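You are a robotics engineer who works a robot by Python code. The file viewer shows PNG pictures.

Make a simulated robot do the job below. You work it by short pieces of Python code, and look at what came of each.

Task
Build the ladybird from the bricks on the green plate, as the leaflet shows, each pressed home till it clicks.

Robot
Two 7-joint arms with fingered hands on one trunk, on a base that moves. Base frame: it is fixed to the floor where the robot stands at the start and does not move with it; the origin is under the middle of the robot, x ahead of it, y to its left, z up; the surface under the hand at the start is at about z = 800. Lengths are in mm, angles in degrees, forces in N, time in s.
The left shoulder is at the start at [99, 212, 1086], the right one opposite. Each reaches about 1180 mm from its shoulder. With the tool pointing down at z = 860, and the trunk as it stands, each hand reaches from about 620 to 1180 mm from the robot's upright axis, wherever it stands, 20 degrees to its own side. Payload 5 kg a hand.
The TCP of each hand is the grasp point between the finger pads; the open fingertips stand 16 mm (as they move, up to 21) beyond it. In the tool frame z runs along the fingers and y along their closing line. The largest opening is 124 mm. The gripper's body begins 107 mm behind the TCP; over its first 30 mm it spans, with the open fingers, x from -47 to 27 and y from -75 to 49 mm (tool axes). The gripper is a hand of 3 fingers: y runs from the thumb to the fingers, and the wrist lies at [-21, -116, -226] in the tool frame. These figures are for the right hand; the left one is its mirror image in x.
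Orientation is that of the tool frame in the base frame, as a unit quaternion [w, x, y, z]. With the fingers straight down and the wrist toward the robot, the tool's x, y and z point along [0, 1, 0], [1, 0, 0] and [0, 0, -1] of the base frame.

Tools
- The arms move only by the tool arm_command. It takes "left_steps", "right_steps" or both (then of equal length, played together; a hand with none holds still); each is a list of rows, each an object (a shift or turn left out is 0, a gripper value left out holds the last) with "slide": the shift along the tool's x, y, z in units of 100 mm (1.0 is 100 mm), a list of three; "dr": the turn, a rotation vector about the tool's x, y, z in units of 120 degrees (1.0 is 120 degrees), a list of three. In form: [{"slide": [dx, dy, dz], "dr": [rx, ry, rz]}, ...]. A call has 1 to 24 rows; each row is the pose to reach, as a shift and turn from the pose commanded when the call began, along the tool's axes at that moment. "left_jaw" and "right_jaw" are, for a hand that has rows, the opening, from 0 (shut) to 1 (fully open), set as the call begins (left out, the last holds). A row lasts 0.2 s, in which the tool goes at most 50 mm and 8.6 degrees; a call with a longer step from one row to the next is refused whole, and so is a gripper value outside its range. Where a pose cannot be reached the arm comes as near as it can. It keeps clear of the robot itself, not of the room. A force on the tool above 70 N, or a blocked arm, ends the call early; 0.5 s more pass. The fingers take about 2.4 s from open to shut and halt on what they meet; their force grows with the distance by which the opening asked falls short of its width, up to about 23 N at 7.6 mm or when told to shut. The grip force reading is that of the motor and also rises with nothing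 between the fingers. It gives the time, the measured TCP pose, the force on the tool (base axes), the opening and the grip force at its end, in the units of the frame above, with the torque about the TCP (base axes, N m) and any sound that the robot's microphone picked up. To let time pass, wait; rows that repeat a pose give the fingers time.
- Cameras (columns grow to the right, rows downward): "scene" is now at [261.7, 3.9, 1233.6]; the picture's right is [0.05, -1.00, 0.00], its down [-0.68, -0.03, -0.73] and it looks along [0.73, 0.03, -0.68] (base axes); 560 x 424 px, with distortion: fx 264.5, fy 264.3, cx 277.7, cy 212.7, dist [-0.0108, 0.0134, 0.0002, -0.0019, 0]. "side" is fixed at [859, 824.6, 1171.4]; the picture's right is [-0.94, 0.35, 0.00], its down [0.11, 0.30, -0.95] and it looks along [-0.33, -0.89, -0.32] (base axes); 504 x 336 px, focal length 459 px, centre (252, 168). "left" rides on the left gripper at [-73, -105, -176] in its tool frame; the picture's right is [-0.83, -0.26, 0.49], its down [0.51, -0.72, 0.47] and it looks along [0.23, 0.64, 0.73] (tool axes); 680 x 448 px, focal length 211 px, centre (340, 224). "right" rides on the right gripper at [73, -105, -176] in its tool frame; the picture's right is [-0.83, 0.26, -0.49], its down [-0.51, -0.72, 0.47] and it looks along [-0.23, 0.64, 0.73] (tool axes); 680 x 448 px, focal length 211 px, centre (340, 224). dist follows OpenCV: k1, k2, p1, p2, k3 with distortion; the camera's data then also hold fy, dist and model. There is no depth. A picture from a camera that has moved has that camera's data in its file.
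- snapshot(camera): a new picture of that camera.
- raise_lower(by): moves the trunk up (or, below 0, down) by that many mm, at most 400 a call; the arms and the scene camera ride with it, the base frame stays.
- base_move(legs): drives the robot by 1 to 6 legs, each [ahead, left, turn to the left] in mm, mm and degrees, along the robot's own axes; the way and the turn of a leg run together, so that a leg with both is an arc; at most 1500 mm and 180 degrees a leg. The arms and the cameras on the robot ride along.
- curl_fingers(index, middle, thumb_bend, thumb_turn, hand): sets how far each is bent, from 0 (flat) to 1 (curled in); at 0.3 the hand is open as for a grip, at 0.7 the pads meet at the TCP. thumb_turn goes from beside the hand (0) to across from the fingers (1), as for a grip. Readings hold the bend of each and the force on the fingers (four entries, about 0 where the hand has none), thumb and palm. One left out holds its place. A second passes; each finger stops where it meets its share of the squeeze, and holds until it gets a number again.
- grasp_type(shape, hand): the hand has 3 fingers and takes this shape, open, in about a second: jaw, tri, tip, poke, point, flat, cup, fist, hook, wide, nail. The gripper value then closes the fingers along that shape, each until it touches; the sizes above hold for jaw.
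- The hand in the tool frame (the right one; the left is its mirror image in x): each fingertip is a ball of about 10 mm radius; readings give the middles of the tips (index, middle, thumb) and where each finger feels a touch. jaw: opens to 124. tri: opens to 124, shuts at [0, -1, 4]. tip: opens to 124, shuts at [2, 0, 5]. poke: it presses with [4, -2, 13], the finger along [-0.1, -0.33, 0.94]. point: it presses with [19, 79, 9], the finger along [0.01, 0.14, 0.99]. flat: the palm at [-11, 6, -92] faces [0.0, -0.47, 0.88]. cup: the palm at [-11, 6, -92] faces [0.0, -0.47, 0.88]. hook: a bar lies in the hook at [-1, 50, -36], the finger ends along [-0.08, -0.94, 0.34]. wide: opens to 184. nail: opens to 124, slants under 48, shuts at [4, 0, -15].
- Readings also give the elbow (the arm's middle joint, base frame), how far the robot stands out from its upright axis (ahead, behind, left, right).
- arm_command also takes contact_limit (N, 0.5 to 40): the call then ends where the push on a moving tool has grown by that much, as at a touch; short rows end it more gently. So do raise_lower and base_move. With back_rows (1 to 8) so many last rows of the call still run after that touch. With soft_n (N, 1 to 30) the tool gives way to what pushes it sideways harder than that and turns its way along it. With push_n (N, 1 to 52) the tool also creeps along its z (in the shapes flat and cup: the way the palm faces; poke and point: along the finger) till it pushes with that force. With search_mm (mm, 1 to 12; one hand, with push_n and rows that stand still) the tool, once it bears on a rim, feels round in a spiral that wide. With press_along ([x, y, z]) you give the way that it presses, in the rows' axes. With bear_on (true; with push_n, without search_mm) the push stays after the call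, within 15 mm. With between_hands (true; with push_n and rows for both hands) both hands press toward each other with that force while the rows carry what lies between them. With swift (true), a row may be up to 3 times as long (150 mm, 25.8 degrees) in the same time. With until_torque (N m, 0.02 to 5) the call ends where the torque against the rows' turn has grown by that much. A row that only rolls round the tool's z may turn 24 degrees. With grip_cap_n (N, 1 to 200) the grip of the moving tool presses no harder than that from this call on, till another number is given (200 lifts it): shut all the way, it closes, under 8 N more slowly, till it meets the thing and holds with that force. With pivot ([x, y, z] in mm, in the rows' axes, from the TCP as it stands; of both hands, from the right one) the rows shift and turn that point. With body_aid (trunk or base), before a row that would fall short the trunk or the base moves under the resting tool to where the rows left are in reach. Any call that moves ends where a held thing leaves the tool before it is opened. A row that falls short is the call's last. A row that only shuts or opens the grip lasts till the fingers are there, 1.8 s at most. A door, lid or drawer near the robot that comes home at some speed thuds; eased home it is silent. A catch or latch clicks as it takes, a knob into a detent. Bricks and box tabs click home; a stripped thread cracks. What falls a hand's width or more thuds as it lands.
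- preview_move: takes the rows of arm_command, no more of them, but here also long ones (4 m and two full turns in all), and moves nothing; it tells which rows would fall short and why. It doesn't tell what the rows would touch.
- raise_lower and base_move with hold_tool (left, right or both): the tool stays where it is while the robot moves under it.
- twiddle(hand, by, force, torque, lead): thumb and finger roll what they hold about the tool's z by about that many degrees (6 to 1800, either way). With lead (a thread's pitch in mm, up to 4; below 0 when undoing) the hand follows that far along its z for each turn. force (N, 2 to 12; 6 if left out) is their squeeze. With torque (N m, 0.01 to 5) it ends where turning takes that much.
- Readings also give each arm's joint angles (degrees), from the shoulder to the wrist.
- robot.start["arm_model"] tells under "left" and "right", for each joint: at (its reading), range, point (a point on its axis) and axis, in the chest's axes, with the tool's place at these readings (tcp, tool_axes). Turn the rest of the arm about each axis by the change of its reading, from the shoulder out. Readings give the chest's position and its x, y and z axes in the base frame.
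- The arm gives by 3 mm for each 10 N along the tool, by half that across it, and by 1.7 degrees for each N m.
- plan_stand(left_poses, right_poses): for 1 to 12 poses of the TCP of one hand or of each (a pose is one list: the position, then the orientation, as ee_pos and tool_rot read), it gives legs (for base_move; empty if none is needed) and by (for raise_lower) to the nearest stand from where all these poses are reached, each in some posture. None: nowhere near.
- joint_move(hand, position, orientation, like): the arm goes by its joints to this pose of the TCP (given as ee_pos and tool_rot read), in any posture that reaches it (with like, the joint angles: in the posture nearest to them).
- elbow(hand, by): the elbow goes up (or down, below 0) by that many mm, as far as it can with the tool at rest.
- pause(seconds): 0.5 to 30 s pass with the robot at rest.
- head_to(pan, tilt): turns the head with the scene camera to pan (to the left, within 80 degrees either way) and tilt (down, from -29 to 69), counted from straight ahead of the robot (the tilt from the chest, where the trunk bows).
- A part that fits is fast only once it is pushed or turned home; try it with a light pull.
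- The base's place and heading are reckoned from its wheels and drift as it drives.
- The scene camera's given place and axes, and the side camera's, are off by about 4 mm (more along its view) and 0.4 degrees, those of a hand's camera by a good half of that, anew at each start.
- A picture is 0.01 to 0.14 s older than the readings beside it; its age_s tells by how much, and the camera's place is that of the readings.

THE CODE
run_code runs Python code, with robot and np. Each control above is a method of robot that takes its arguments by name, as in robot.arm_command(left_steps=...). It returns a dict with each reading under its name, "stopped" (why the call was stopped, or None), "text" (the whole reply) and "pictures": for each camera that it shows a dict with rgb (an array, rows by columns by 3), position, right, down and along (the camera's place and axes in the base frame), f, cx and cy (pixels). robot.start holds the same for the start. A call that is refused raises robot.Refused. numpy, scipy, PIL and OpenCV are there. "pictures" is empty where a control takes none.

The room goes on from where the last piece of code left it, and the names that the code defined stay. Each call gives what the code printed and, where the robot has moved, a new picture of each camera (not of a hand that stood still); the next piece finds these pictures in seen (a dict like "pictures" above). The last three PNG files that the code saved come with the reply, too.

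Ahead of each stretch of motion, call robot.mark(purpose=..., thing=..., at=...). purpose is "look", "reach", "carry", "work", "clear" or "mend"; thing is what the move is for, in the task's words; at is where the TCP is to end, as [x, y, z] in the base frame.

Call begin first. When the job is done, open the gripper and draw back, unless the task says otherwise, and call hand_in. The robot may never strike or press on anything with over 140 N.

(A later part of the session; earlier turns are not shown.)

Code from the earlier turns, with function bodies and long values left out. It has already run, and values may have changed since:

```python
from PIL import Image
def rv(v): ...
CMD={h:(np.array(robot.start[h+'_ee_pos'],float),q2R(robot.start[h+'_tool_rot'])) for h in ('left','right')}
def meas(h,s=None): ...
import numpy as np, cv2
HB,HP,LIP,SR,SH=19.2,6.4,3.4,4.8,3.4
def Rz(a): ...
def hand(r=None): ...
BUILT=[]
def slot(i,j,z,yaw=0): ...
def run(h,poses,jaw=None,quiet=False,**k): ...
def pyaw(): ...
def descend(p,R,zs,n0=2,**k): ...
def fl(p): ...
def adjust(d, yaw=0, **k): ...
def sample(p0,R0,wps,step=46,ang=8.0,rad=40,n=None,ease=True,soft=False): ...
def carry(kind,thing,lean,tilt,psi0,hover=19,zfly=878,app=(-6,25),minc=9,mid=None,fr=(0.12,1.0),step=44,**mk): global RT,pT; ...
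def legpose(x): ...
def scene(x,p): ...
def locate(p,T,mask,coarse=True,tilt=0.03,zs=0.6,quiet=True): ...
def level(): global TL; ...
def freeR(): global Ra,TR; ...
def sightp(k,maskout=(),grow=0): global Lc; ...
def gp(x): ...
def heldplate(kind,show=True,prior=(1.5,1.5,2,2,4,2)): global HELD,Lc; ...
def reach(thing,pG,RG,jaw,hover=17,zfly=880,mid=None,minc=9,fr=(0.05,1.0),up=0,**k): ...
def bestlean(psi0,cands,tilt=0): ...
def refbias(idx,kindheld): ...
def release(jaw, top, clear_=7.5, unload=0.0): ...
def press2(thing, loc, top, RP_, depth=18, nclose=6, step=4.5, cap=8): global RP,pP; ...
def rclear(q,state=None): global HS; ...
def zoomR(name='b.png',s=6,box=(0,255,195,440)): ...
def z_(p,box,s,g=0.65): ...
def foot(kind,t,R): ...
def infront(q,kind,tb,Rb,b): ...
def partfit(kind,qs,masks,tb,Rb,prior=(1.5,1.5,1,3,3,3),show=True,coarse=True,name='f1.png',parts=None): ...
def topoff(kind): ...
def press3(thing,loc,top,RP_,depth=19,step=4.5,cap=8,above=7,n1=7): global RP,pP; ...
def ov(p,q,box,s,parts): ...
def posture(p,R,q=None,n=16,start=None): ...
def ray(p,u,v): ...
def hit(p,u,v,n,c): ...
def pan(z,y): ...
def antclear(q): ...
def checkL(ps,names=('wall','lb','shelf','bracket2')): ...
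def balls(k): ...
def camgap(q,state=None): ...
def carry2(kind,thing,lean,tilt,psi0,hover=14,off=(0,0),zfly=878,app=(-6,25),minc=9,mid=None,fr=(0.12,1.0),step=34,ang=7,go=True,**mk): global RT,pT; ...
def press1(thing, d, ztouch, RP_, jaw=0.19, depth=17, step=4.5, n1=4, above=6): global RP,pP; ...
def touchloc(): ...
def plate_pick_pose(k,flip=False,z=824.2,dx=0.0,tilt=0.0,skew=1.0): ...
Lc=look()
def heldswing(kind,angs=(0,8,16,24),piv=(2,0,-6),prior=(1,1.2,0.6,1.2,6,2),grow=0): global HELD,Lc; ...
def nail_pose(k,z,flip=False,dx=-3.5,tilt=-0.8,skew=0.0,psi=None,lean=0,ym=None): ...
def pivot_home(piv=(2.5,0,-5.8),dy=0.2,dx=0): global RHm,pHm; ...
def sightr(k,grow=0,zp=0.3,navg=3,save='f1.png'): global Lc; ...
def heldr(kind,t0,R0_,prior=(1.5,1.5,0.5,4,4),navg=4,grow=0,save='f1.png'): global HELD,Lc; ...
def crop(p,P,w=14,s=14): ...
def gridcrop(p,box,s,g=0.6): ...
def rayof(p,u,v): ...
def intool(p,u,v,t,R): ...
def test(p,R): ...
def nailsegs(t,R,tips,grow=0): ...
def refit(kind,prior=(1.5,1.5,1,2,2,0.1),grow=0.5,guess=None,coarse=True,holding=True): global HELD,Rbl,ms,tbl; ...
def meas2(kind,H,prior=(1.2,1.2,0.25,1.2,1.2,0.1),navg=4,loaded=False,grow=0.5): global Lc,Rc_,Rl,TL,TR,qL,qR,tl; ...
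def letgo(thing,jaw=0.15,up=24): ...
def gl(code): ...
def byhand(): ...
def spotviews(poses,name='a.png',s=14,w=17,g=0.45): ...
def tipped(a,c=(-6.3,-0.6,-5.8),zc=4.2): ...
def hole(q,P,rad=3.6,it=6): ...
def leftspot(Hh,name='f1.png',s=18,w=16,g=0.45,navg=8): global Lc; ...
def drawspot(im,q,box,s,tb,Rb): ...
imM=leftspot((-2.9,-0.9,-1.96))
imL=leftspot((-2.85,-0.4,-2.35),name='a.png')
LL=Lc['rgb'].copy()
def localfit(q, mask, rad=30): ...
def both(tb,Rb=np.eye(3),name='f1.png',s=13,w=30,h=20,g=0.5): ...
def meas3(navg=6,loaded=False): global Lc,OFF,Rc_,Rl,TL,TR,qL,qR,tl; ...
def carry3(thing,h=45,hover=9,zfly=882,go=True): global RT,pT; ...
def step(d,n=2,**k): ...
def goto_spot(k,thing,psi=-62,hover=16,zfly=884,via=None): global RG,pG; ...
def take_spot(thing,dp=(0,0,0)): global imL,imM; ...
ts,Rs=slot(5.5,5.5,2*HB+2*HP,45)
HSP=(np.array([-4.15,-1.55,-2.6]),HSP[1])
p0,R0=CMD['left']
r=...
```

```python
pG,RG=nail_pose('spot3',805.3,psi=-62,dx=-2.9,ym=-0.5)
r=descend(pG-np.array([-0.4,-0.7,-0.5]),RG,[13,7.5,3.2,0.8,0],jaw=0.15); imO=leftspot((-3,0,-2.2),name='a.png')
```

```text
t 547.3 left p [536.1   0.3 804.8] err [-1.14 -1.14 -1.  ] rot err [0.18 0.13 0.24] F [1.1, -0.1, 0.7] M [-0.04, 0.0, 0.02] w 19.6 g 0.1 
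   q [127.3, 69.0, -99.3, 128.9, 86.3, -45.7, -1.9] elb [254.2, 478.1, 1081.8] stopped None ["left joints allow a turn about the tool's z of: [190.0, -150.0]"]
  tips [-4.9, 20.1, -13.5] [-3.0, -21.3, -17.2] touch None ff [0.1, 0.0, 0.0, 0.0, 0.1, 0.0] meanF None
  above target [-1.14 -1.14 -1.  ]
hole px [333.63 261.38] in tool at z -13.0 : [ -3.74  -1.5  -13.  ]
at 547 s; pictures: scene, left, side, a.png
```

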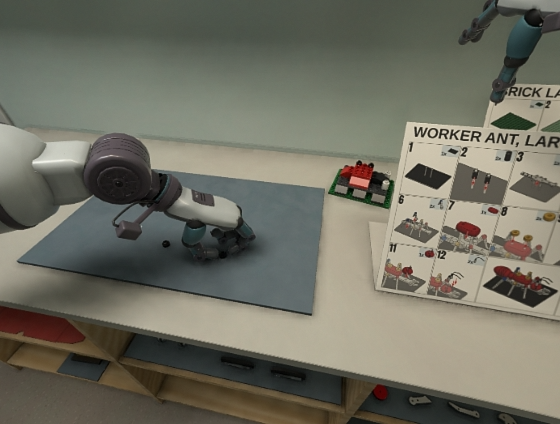

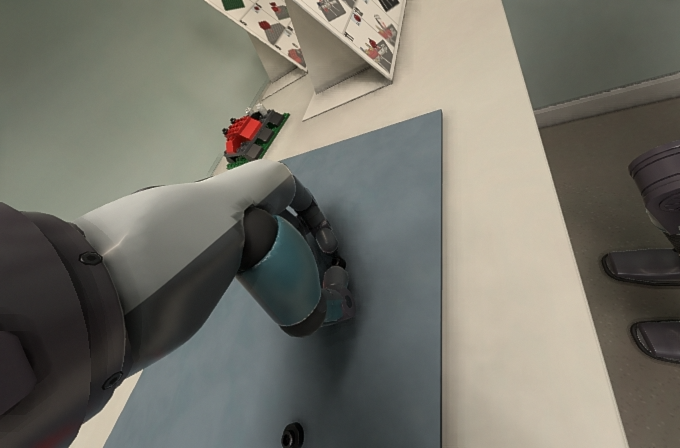

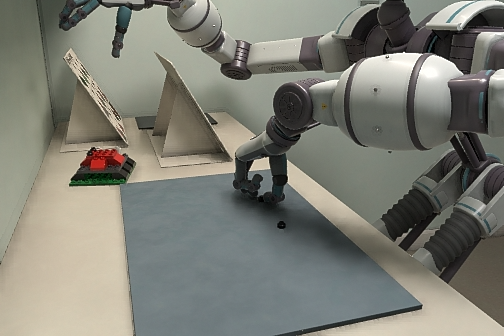

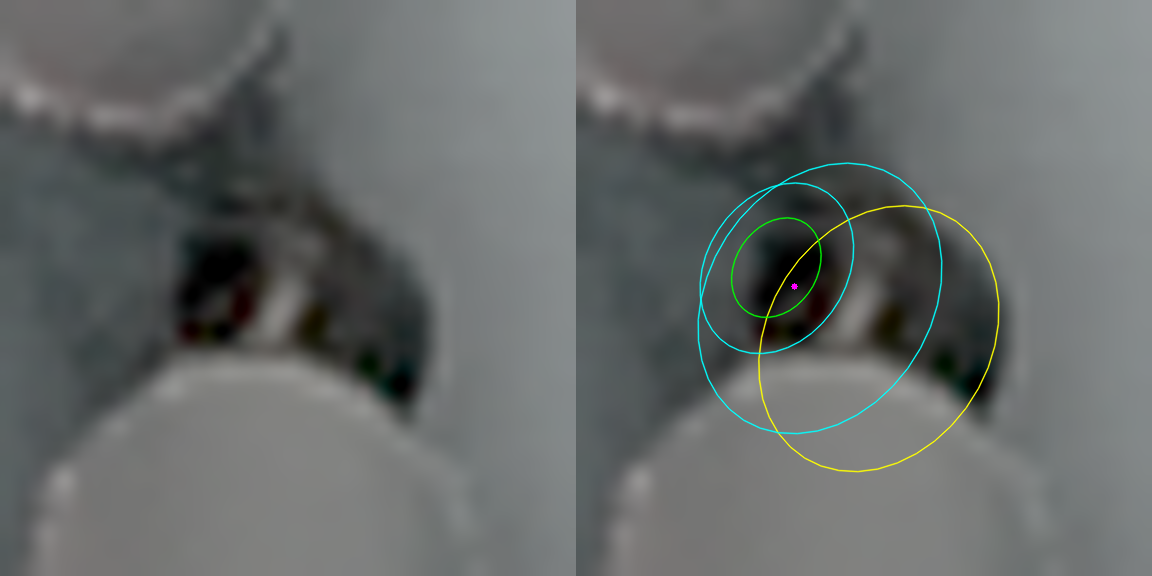

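```python
LL=Lc['rgb'].copy() if False else LL
imL2=imL.copy()
ts,Rs=slot(3.5,2.5,2*HB+2*HP,45)
r=take_spot('black round spot (third)',dp=(-0.9,-0.8,-0.3))
Image.fromarray(np.hstack([imM,imL,imL2])).save('f1.png')
```

```text
t 548.3 left p [536.7   0.6 804.9] err [ 0.63 -1.13 -1.19] rot err [0.18 0.13 0.24] F [0.3, 0.7, -0.9] M [-0.02, 0.0, 0.01] w 8.6 g 3.7 
   q [127.3, 69.0, -99.3, 129.1, 86.2, -45.7, -1.8] elb [252.1, 477.4, 1084.4] stopped None ["left joints allow a turn about the tool's z of: [190.0, -140.0]"]
  tips [-5.8, 13.8, -13.6] [-2.6, -17.2, -17.1] touch [[-3.1, 5.8, -7.3], None, [-2.7, -10.5, -7.2]] ff [2.2, 0.0, 0.1, 0.1, 2.1, 0.0] meanF [0.4, -0.38, 0.69]
hole px [333.16 259.7 ] in tool at z -13.200000000000001 : [ -3.85   0.29 -13.2 ]
t 550.0 left p [534.5   0.4 819.5] err [-1.57 -1.33 -1.59] rot err [0.07 0.1  0.24] F [-1.2, 0.6, 0.1] M [-0.01, -0.02, 0.02] w 5.9 g 5.4 
   q [128.4, 69.2, -99.1, 129.3, 87.4, -46.5, -1.9] elb [251.4, 476.1, 1091.1] stopped None ["left joints allow a turn about the tool's z of: [190.0, -140.0]"]
  tips [-5.8, 13.8, -13.6] [-3.3, -16.9, -15.7] touch [[-2.7, 6.3, -6.1], None, [-1.8, -9.5, -5.6]] ff [4.9, 0.1, 0.1, 0.0, 4.8, 0.0] meanF None
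hole px [333.11 259.77] in tool at z -13.200000000000001 : [ -3.77   0.25 -13.2 ]
at 550 s; pictures: scene, left, side, b.png, f1.png
```

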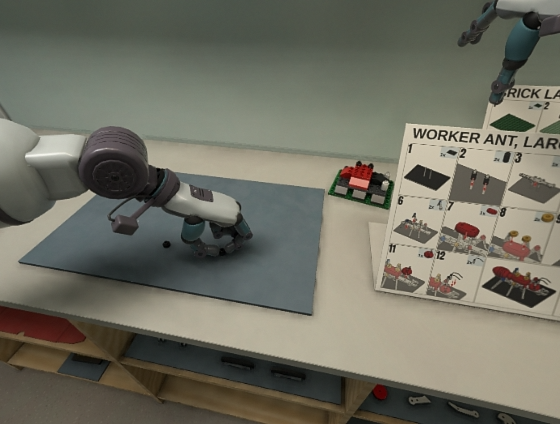

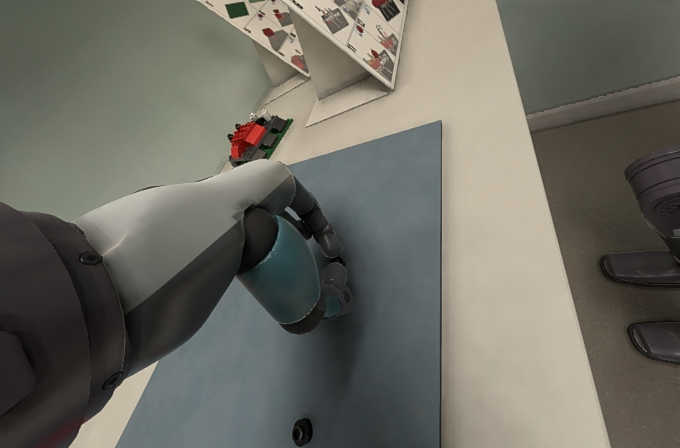

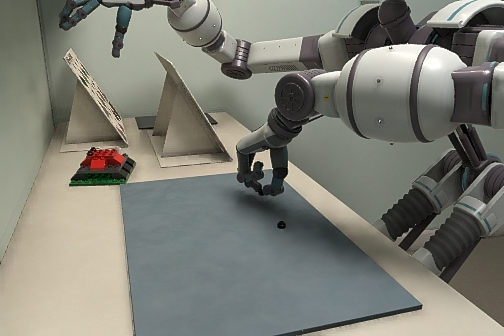

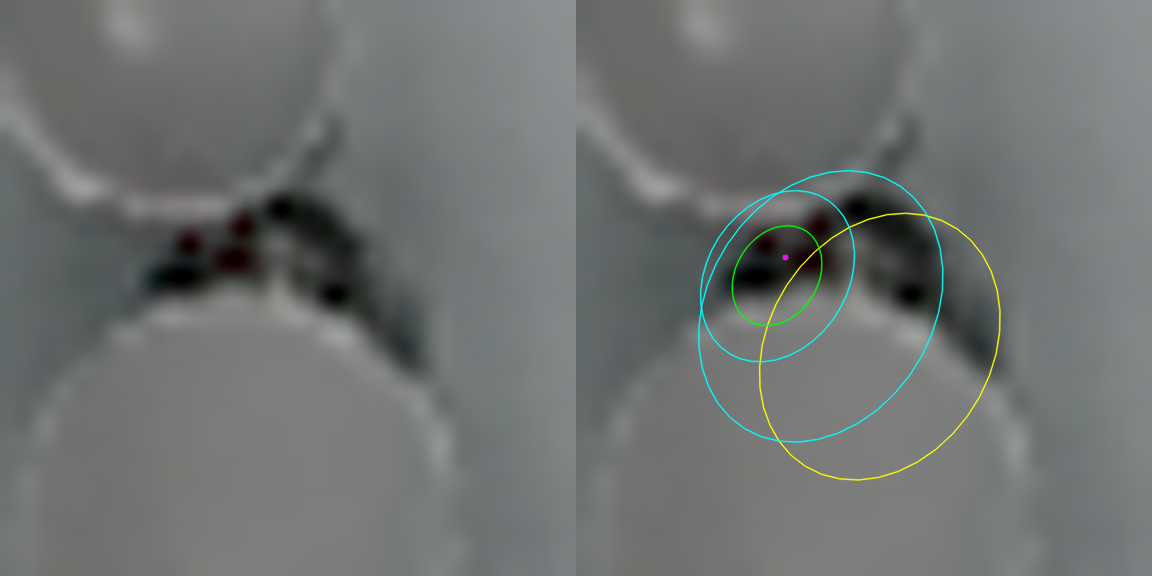

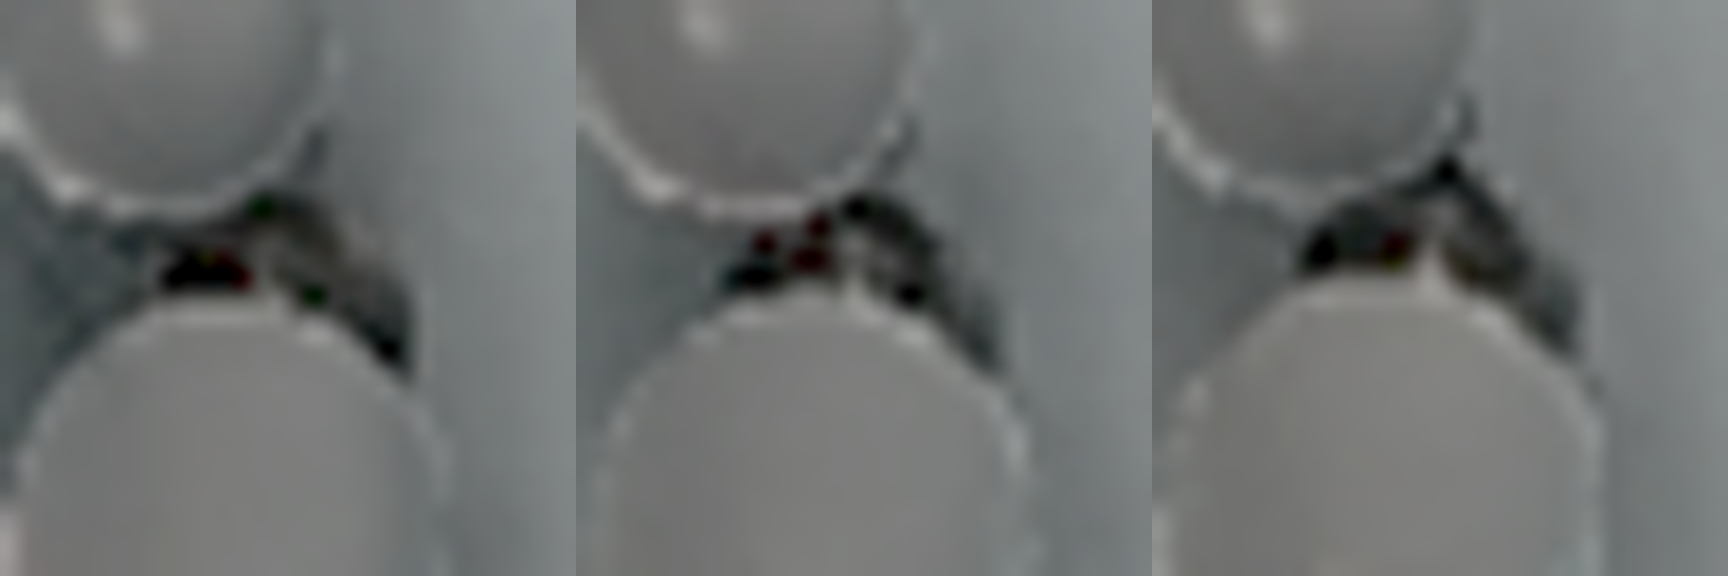

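```python
HSP=(np.array([-3.2,-2.2,-1.9]),HSP[1]); HELD=HSP
r=carry3('black round spot (third)',hover=10,zfly=884)
```

```text
16 rows {'lb': (203, 5), 'wall': (126, 2), 'shelf': (181, 14), 'bracket2': (171, 10), 'ant': (58, 9)} right arm 185 elbow z 1093 q [129.  21. -94.  78.  96. -50.  -5.] q6max 51 ikerr 0.2
target [ 812.54 -283.05  855.35] rows [array([ 745., -160.,  883.]), array([ 768., -183.,  885.]), array([ 785., -211.,  885.]), array([ 797., -241.,  885.]), array([ 806., -265.,  880.]), array([ 810., -277.,  871.]), array([ 813., -283.,  865.])]
t 553.5 left p [ 811.9 -284.1  864.8] err [-0.64 -1.05 -0.55] rot err [ 0.09 -0.01 -0.11] F [-1.3, 0.1, 0.5] M [-0.04, -0.01, 0.0] w 5.9 g 4.9 
   q [128.6, 21.2, -94.0, 78.4, 95.9, -49.7, -4.8] elb [505.1, 184.3, 1107.1] stopped None ["left joints allow a turn about the tool's z of: [90.0, -180.0]"]
  tips [-5.8, 13.8, -13.6] [-3.3, -16.9, -15.7] touch [[-3.1, 6.8, -5.9], None, [-1.8, -9.7, -5.9]] ff [5.0, 0.0, 0.0, 0.0, 4.8, 0.0] meanF None
   plate [ 824.52 -311.41  800.84] yaw -105.88 tilt [0.08 0.04] rms 6.0
   right: plate slid [ 0.4  -1.48  0.04] rms 6.0
by hand [1.67 0.57 8.13] tcp [0.99 4.41 6.27] | local shift L [ 0.07 -0.27] R [-0.19 -0.64] | in tool axes [-0.76  1.69 -8.11]
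   index touches at [ 7.9  6.9 12.3]
   thumb touches at [-4.7 -3.8 12. ]
at 554 s; pictures: scene, left, side, f1.png
```

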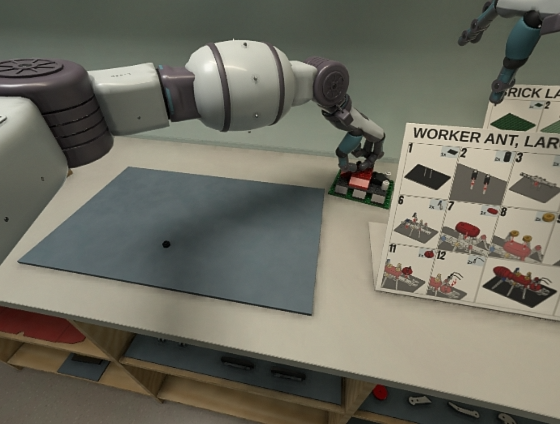

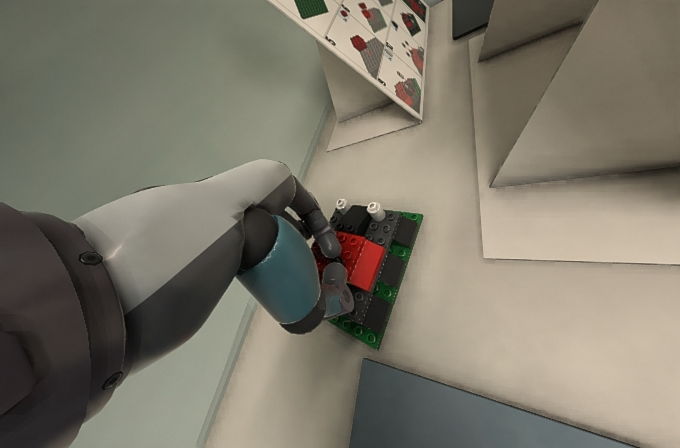

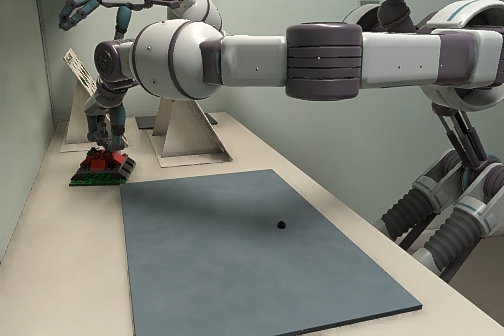

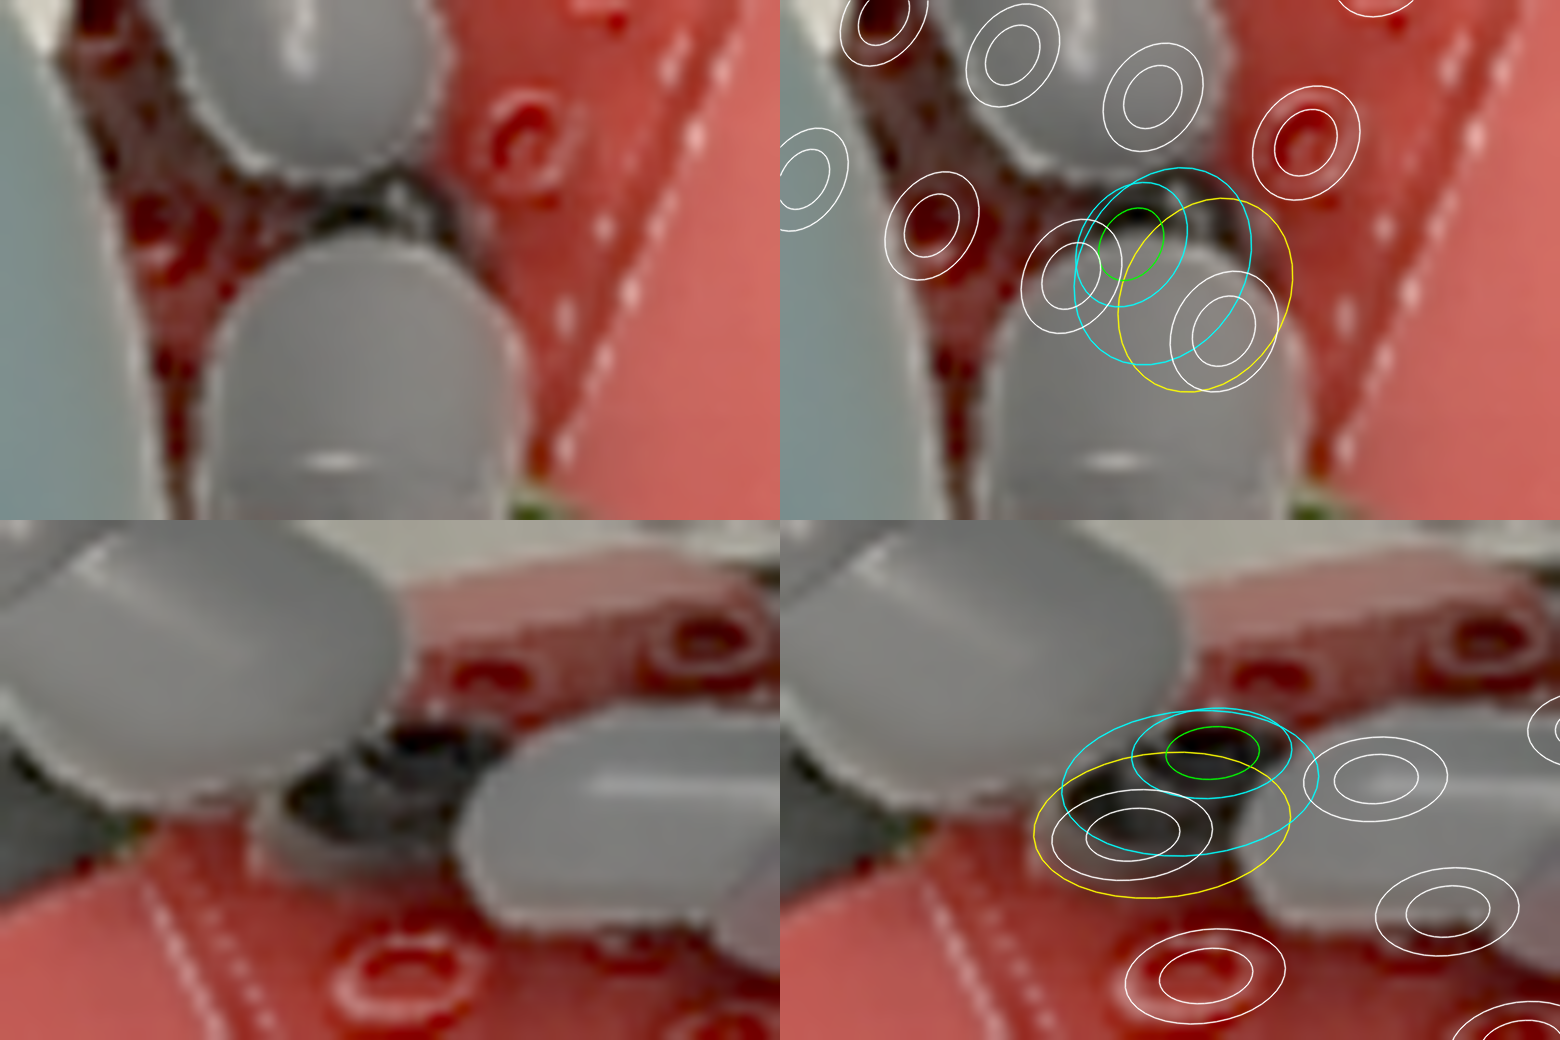

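```python
r=step([-2.0,-1.15,-2.6],3)
```

```text
t 554.3 left p [ 812.5 -281.5  862.6] err [ 0.52 -0.69 -0.15] rot err [-0.1  -0.17 -0.11] F [0.2, -0.3, 0.3] M [-0.01, 0.02, 0.02] w 5.9 g 5.2 
   q [128.5, 21.5, -94.0, 78.7, 95.7, -49.6, -4.8] elb [505.2, 186.3, 1104.5] stopped None ["left joints allow a turn about the tool's z of: [90.0, -180.0]"]
  tips [-5.8, 13.8, -13.6] [-3.3, -16.9, -15.7] touch [[-2.4, 5.9, -6.4], None, [-2.2, -9.3, -5.1]] ff [4.8, 0.0, 0.0, 0.1, 4.8, 0.0] meanF None
   plate [ 825.21 -311.26  800.27] yaw -105.86 tilt [0.11 0.06] rms 5.8
   right: plate slid [-0.03  0.02 -0.  ] rms 6.0
by hand [-0.76 -0.72  6.39] tcp [-1.44  3.13  4.54] | local shift L [ 0.05 -0.21] R [-0.13 -0.48] | in tool axes [ 0.05 -0.94 -6.4 ]
   index touches at [ 4.4  5.5 11. ]
   thumb touches at [-6.5 -5.1  9.5]
at 554 s; pictures: scene, side, f1.png
```

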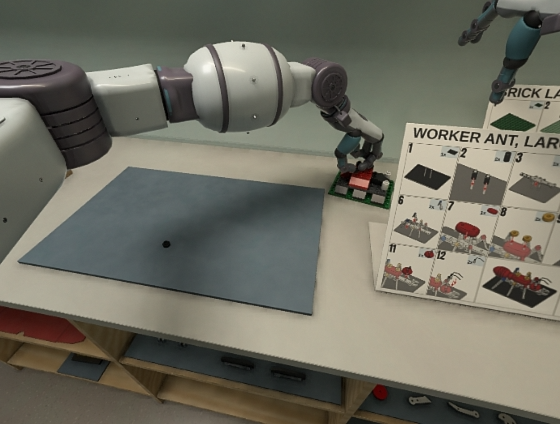

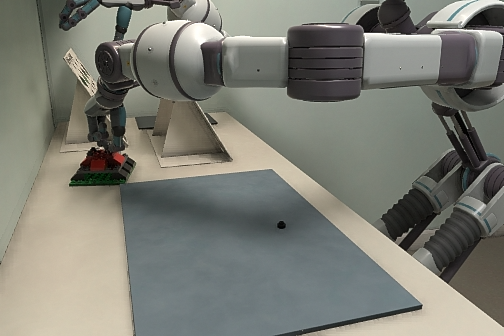

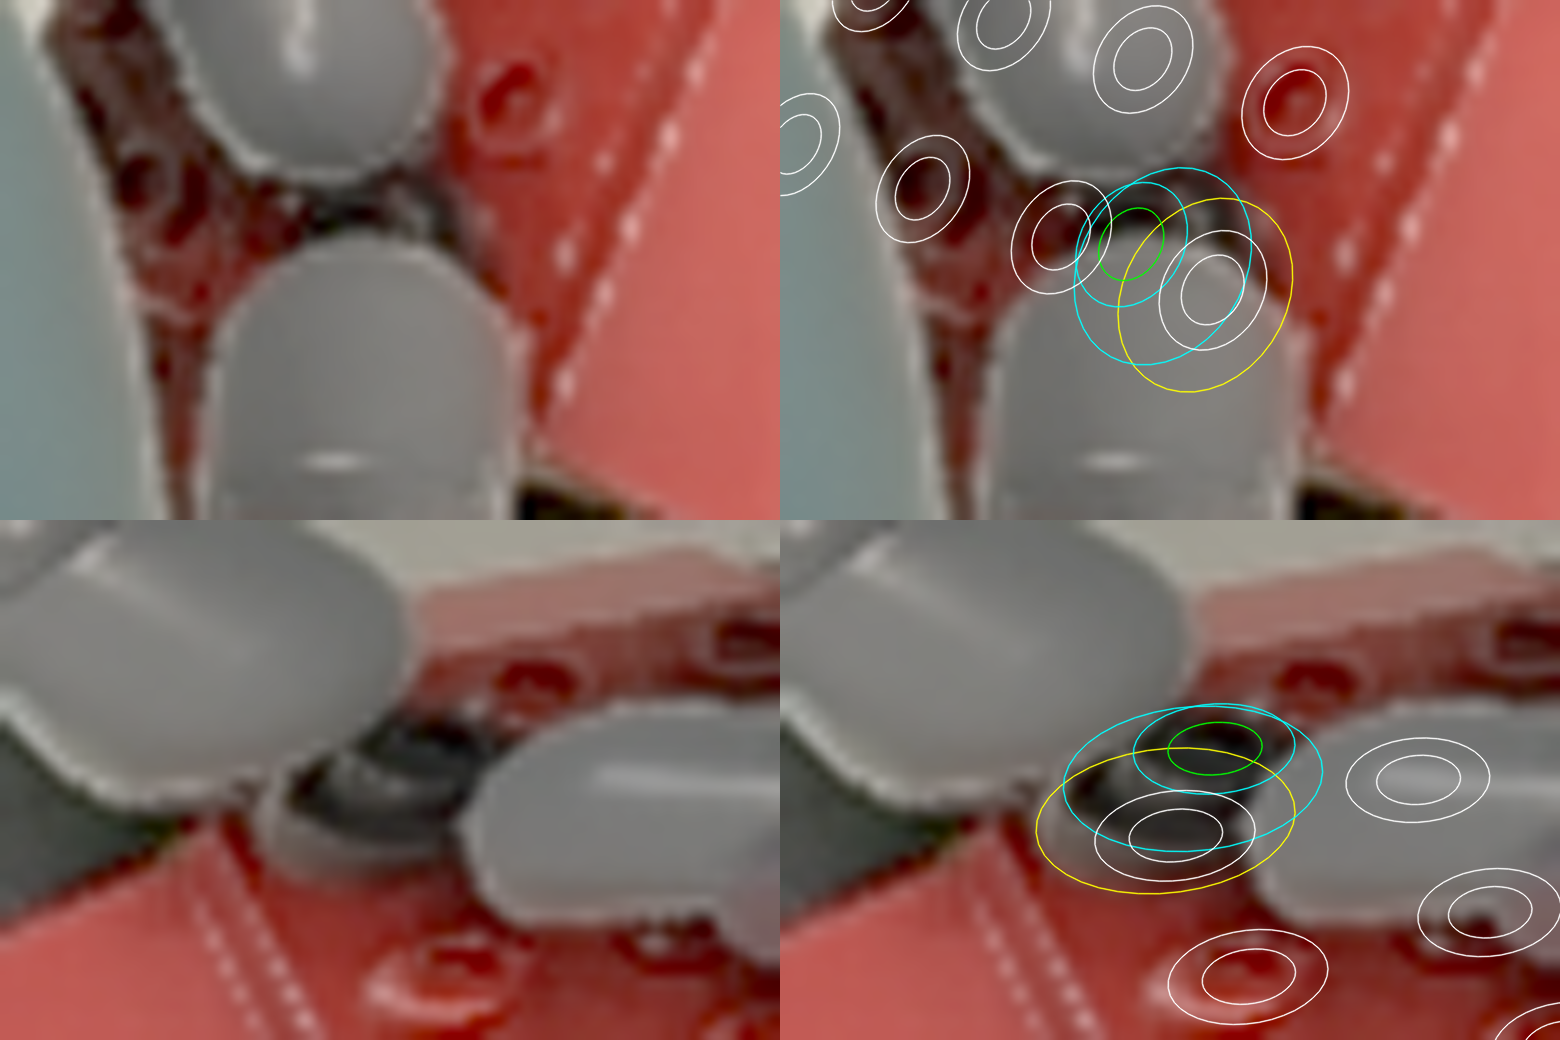

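```python
r=step([0.0,0.45,-2.7],3)
```

```text
t 555.0 left p [ 812.1 -282.6  859.4] err [-0.31 -1.66 -0.65] rot err [-0.1  -0.17 -0.11] F [0.1, 0.0, 0.5] M [-0.02, -0.01, 0.03] w 5.9 g 5.2 
   q [128.3, 21.4, -94.0, 78.6, 95.5, -49.5, -4.9] elb [504.7, 185.7, 1103.2] stopped None ["left joints allow a turn about the tool's z of: [90.0, -180.0]"]
  tips [-5.8, 13.8, -13.6] [-3.3, -16.9, -15.7] touch [[-3.2, 5.9, -6.3], None, [-1.4, -9.3, -6.7]] ff [4.9, 0.0, 0.0, 0.0, 5.0, 0.1] meanF None
   plate [ 825.11 -311.71  799.77] yaw -105.94 tilt [0.08 0.05] rms 5.8
   right: plate slid [-0.05  0.01 -0.02] rms 6.0
by hand [-0.2  -0.45  3.9 ] tcp [-0.88  3.4   2.05] | local shift L [-0.04 -0.1 ] R [-0.21 -0.64] | in tool axes [-0.16 -0.39 -3.91]
   index touches at [5.5 5.2 8.4]
   thumb touches at [-6.5 -4.2  8.6]
at 555 s; pictures: scene, side, f1.png
```

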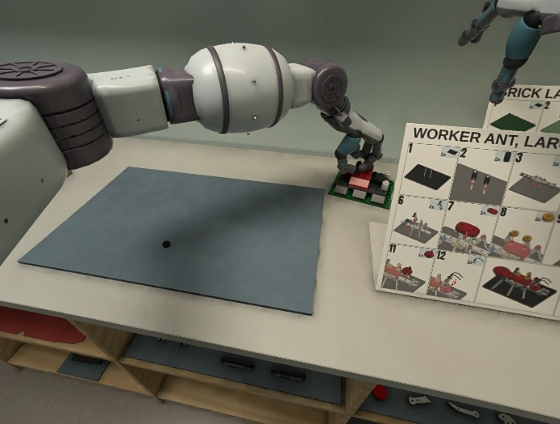

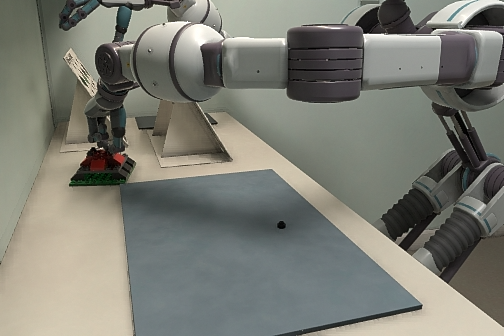

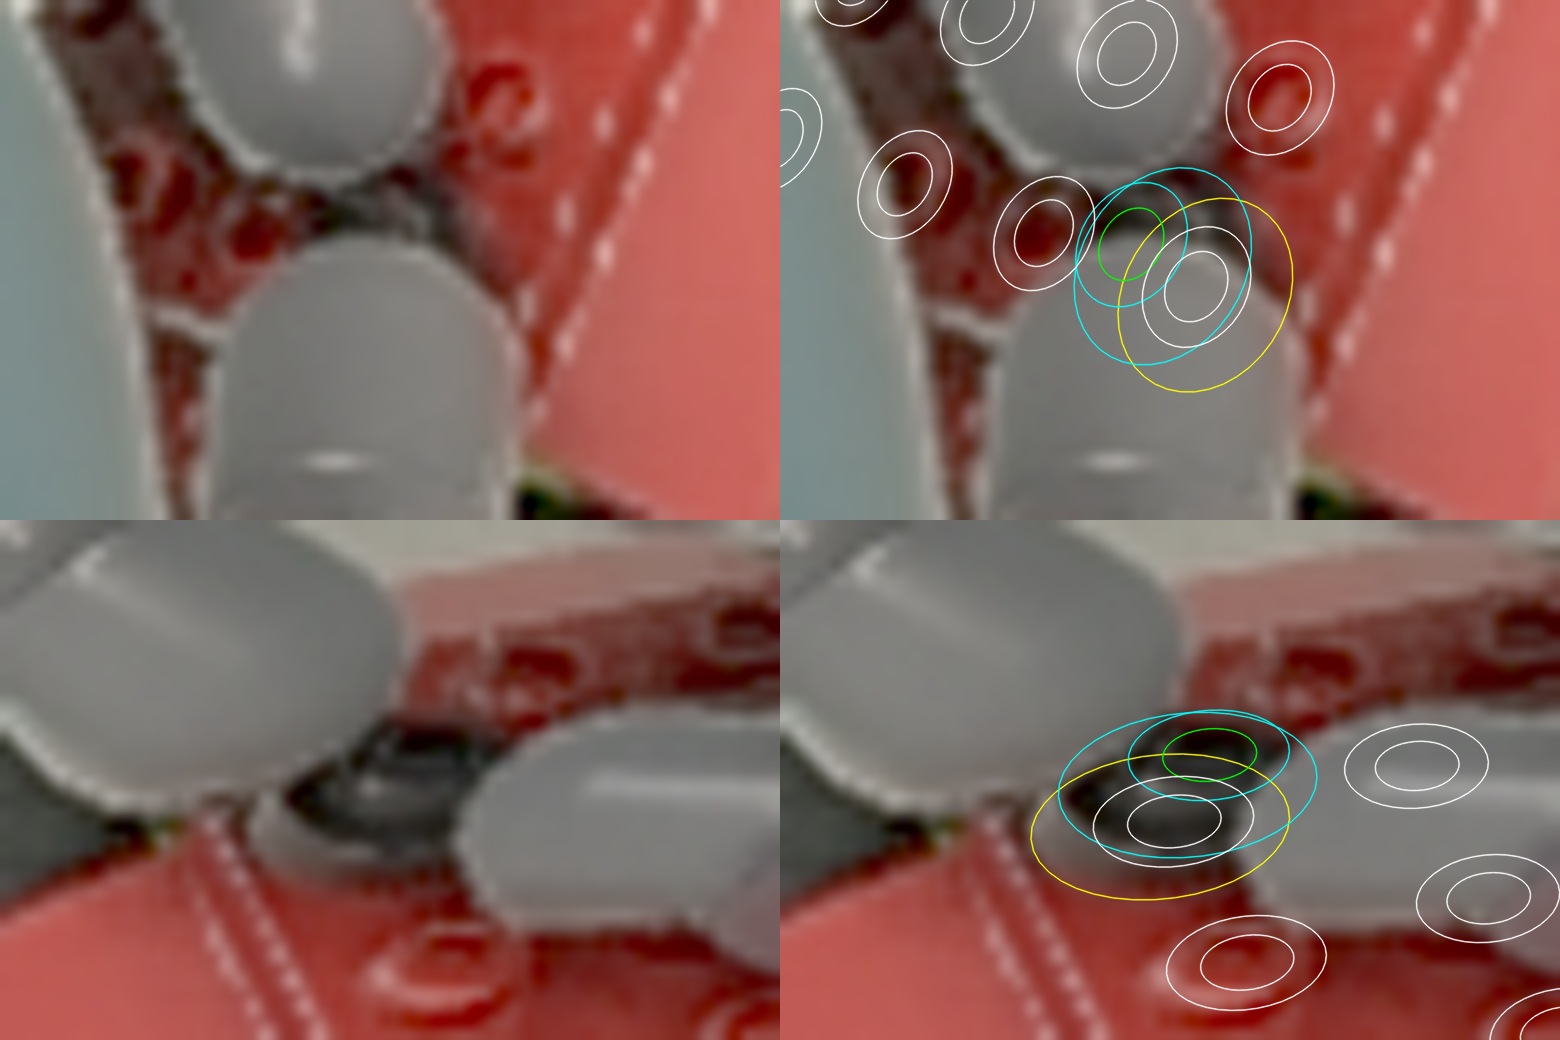

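```python
p0,R0=CMD['left']; d=Rz(pyaw())@np.array([0.15,0.3,0])
robot.mark(purpose='work',thing='black round spot (third)',at=fl(meas('left')[0]-[0,0,4]))
r=run('left',[(p0+d-[0,0,z],R0) for z in (0.7,1.6,3,5,7,9,11)],grip_cap_n=12); hand(r); meas3(loaded=True)
```

```text
t 556.6 left p [ 812.6 -282.6  856.3] err [-0.06 -1.44  7.25] rot err [-0.21 -0.2  -0.11] F [1.5, 0.0, 12.1] M [-0.05, 0.09, 0.03] w 7.7 g 12.2 
   q [128.2, 21.3, -94.8, 78.3, 95.9, -48.5, -5.1] elb [505.0, 186.8, 1102.9] stopped None ["left joints allow a turn about the tool's z of: [90.0, -180.0]"]
  tips [-5.5, 13.1, -15.1] [-3.1, -16.9, -16.3] touch [[-4.5, 7.1, -6.0], None, [-2.9, -9.1, -5.9]] ff [21.9, 0.0, 0.0, 0.0, 14.9, 0.0] meanF None
   plate [ 824.79 -312.04  800.11] yaw -105.91 tilt [0.1  0.04] rms 6.1
   right: plate slid [1.09 1.61 0.19] rms 6.0
by hand [-0.22  0.19  0.38] tcp [-0.9   4.04 -1.47] | local shift L [-0.01 -0.1 ] R [-0.36 -0.41] | in tool axes [ 0.29 -0.01 -0.38]
   index touches at [7.2 5.8 4.7]
   thumb touches at [-5.4 -4.5  4.2]
at 557 s; pictures: scene, left, side, f1.png
```

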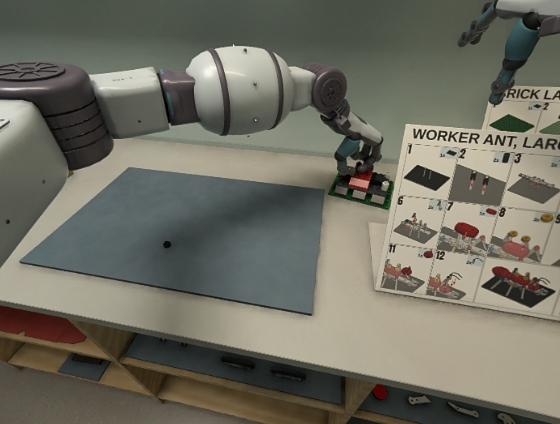

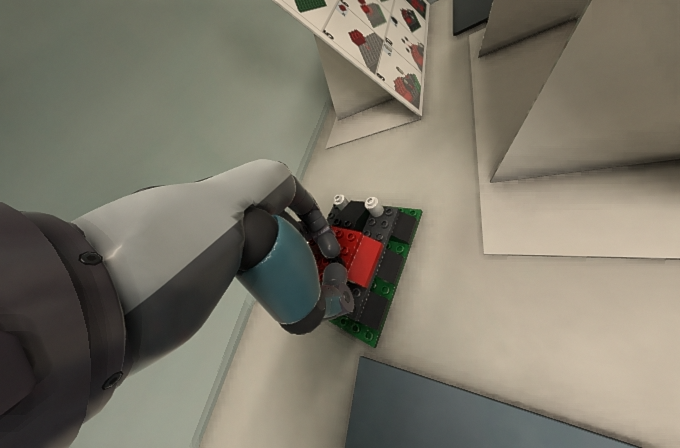

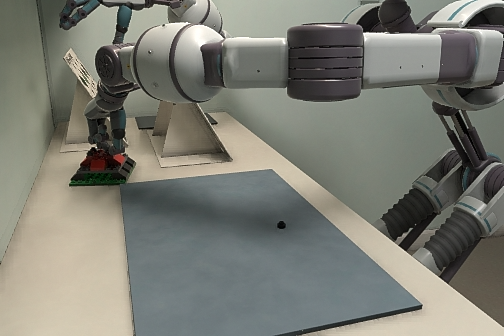

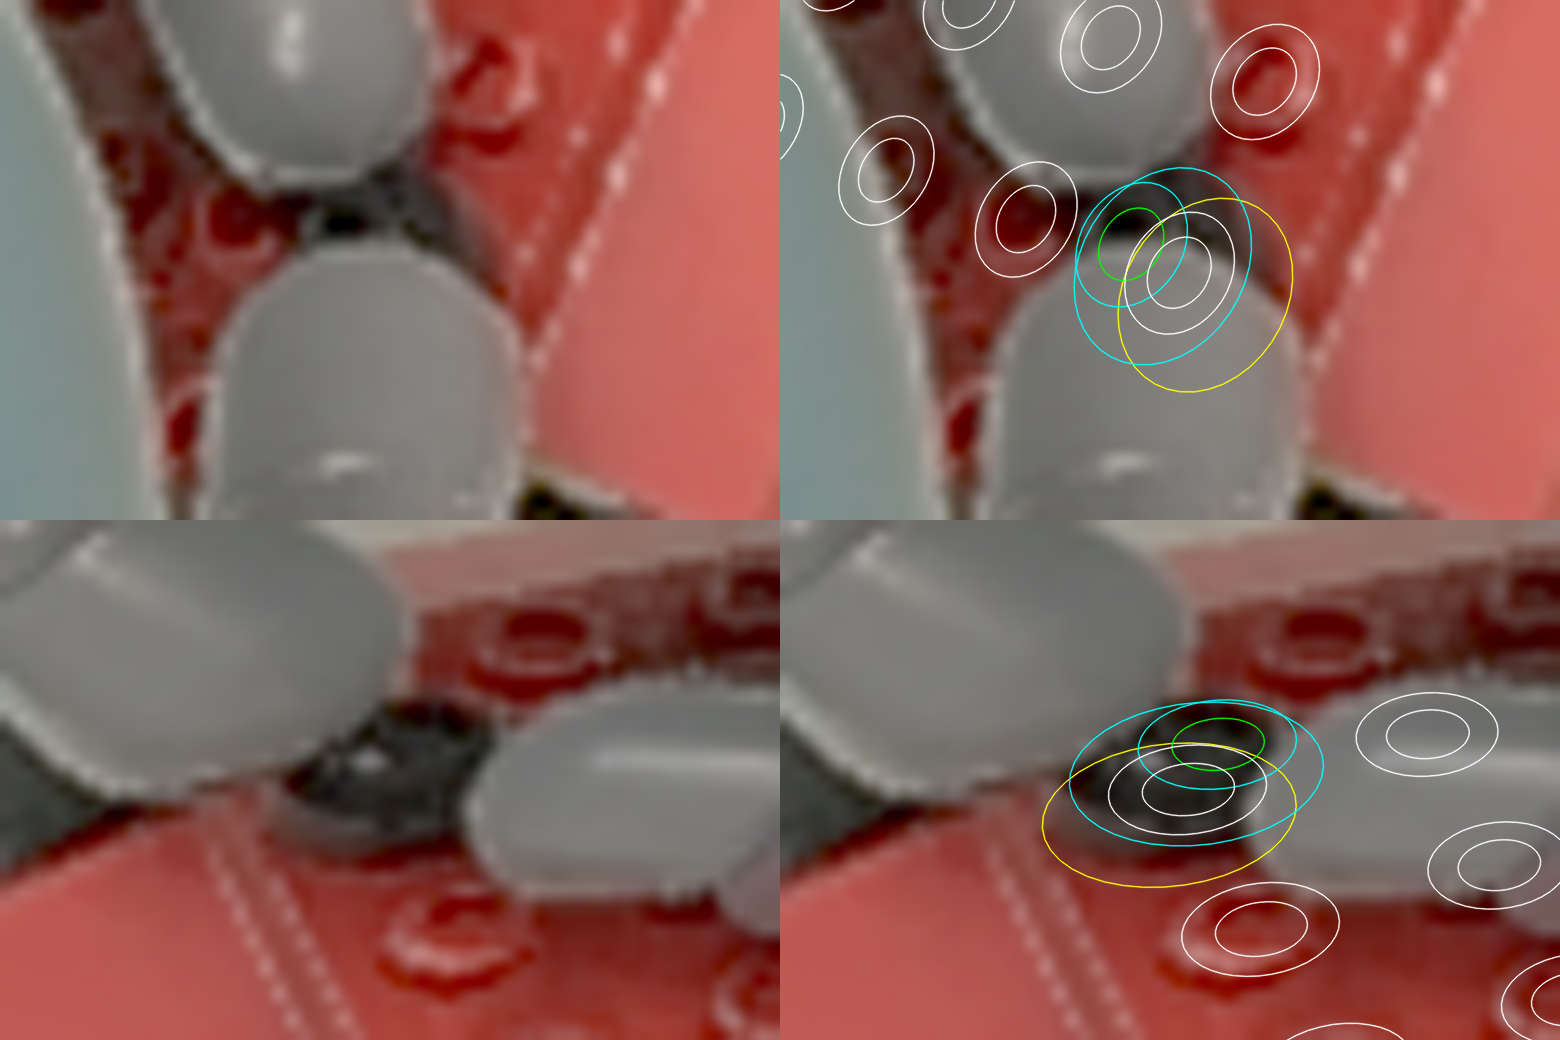

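```python
p0,R0=CMD['left']; piv=np.array([-3.2,-2.2,-6]); ps=[]
for a,z in ((-1.5,0.5),(-3,1.5),(-4,3),(-4,4.5)):
    R1=R0@rv([0,np.radians(a),0]); ps.append((p0+R0@piv-R1@piv-[0,0,z],R1))
print(checkL(ps))
r=run('left',ps,grip_cap_n=15); hand(r); meas3(loaded=True)
```

```text
4 rows {'lb': (206, 5), 'wall': (123, 2), 'shelf': (203, 12), 'bracket2': (185, 15), 'ant': (67, 9)} right arm 200 elbow z 1089 q [126.  21. -93.  76. 100. -50.  -8.] q6max 50 ikerr 0.2
67
t 557.6 left p [ 812.9 -281.2  854.9] err [ 0.61  0.17 10.55] rot err [-0.35 -0.21  0.29] F [1.7, 1.0, 21.0] M [-0.1, 0.12, 0.02] w 8.5 g 14.9 
   q [126.6, 21.0, -92.7, 75.8, 99.8, -50.2, -7.5] elb [506.0, 179.6, 1089.2] stopped None ["left joints allow a turn about the tool's z of: [80.0, -170.0]"]
  tips [-5.5, 13.1, -15.1] [-3.1, -16.9, -16.3] touch [[-4.9, 6.4, -5.9], None, [-2.7, -9.9, -6.5]] ff [27.9, 0.0, 0.0, 0.1, 20.6, 0.0] meanF None
   plate [ 825.19 -310.95  799.93] yaw -105.87 tilt [0.1  0.04] rms 5.8
   right: plate slid [-0.05  0.11 -0.02] rms 6.1
by hand [-0.22  0.44 -0.6 ] tcp [-0.81  4.19 -2.66] | local shift L [-0.06 -0.12] R [-0.41 -0.59] | in tool axes [0.5  0.15 0.57]
   index touches at [6.8 5.5 3.7]
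   thumb touches at [-6.3 -4.5  3.8]
at 558 s; pictures: scene, left, side, f1.png
```

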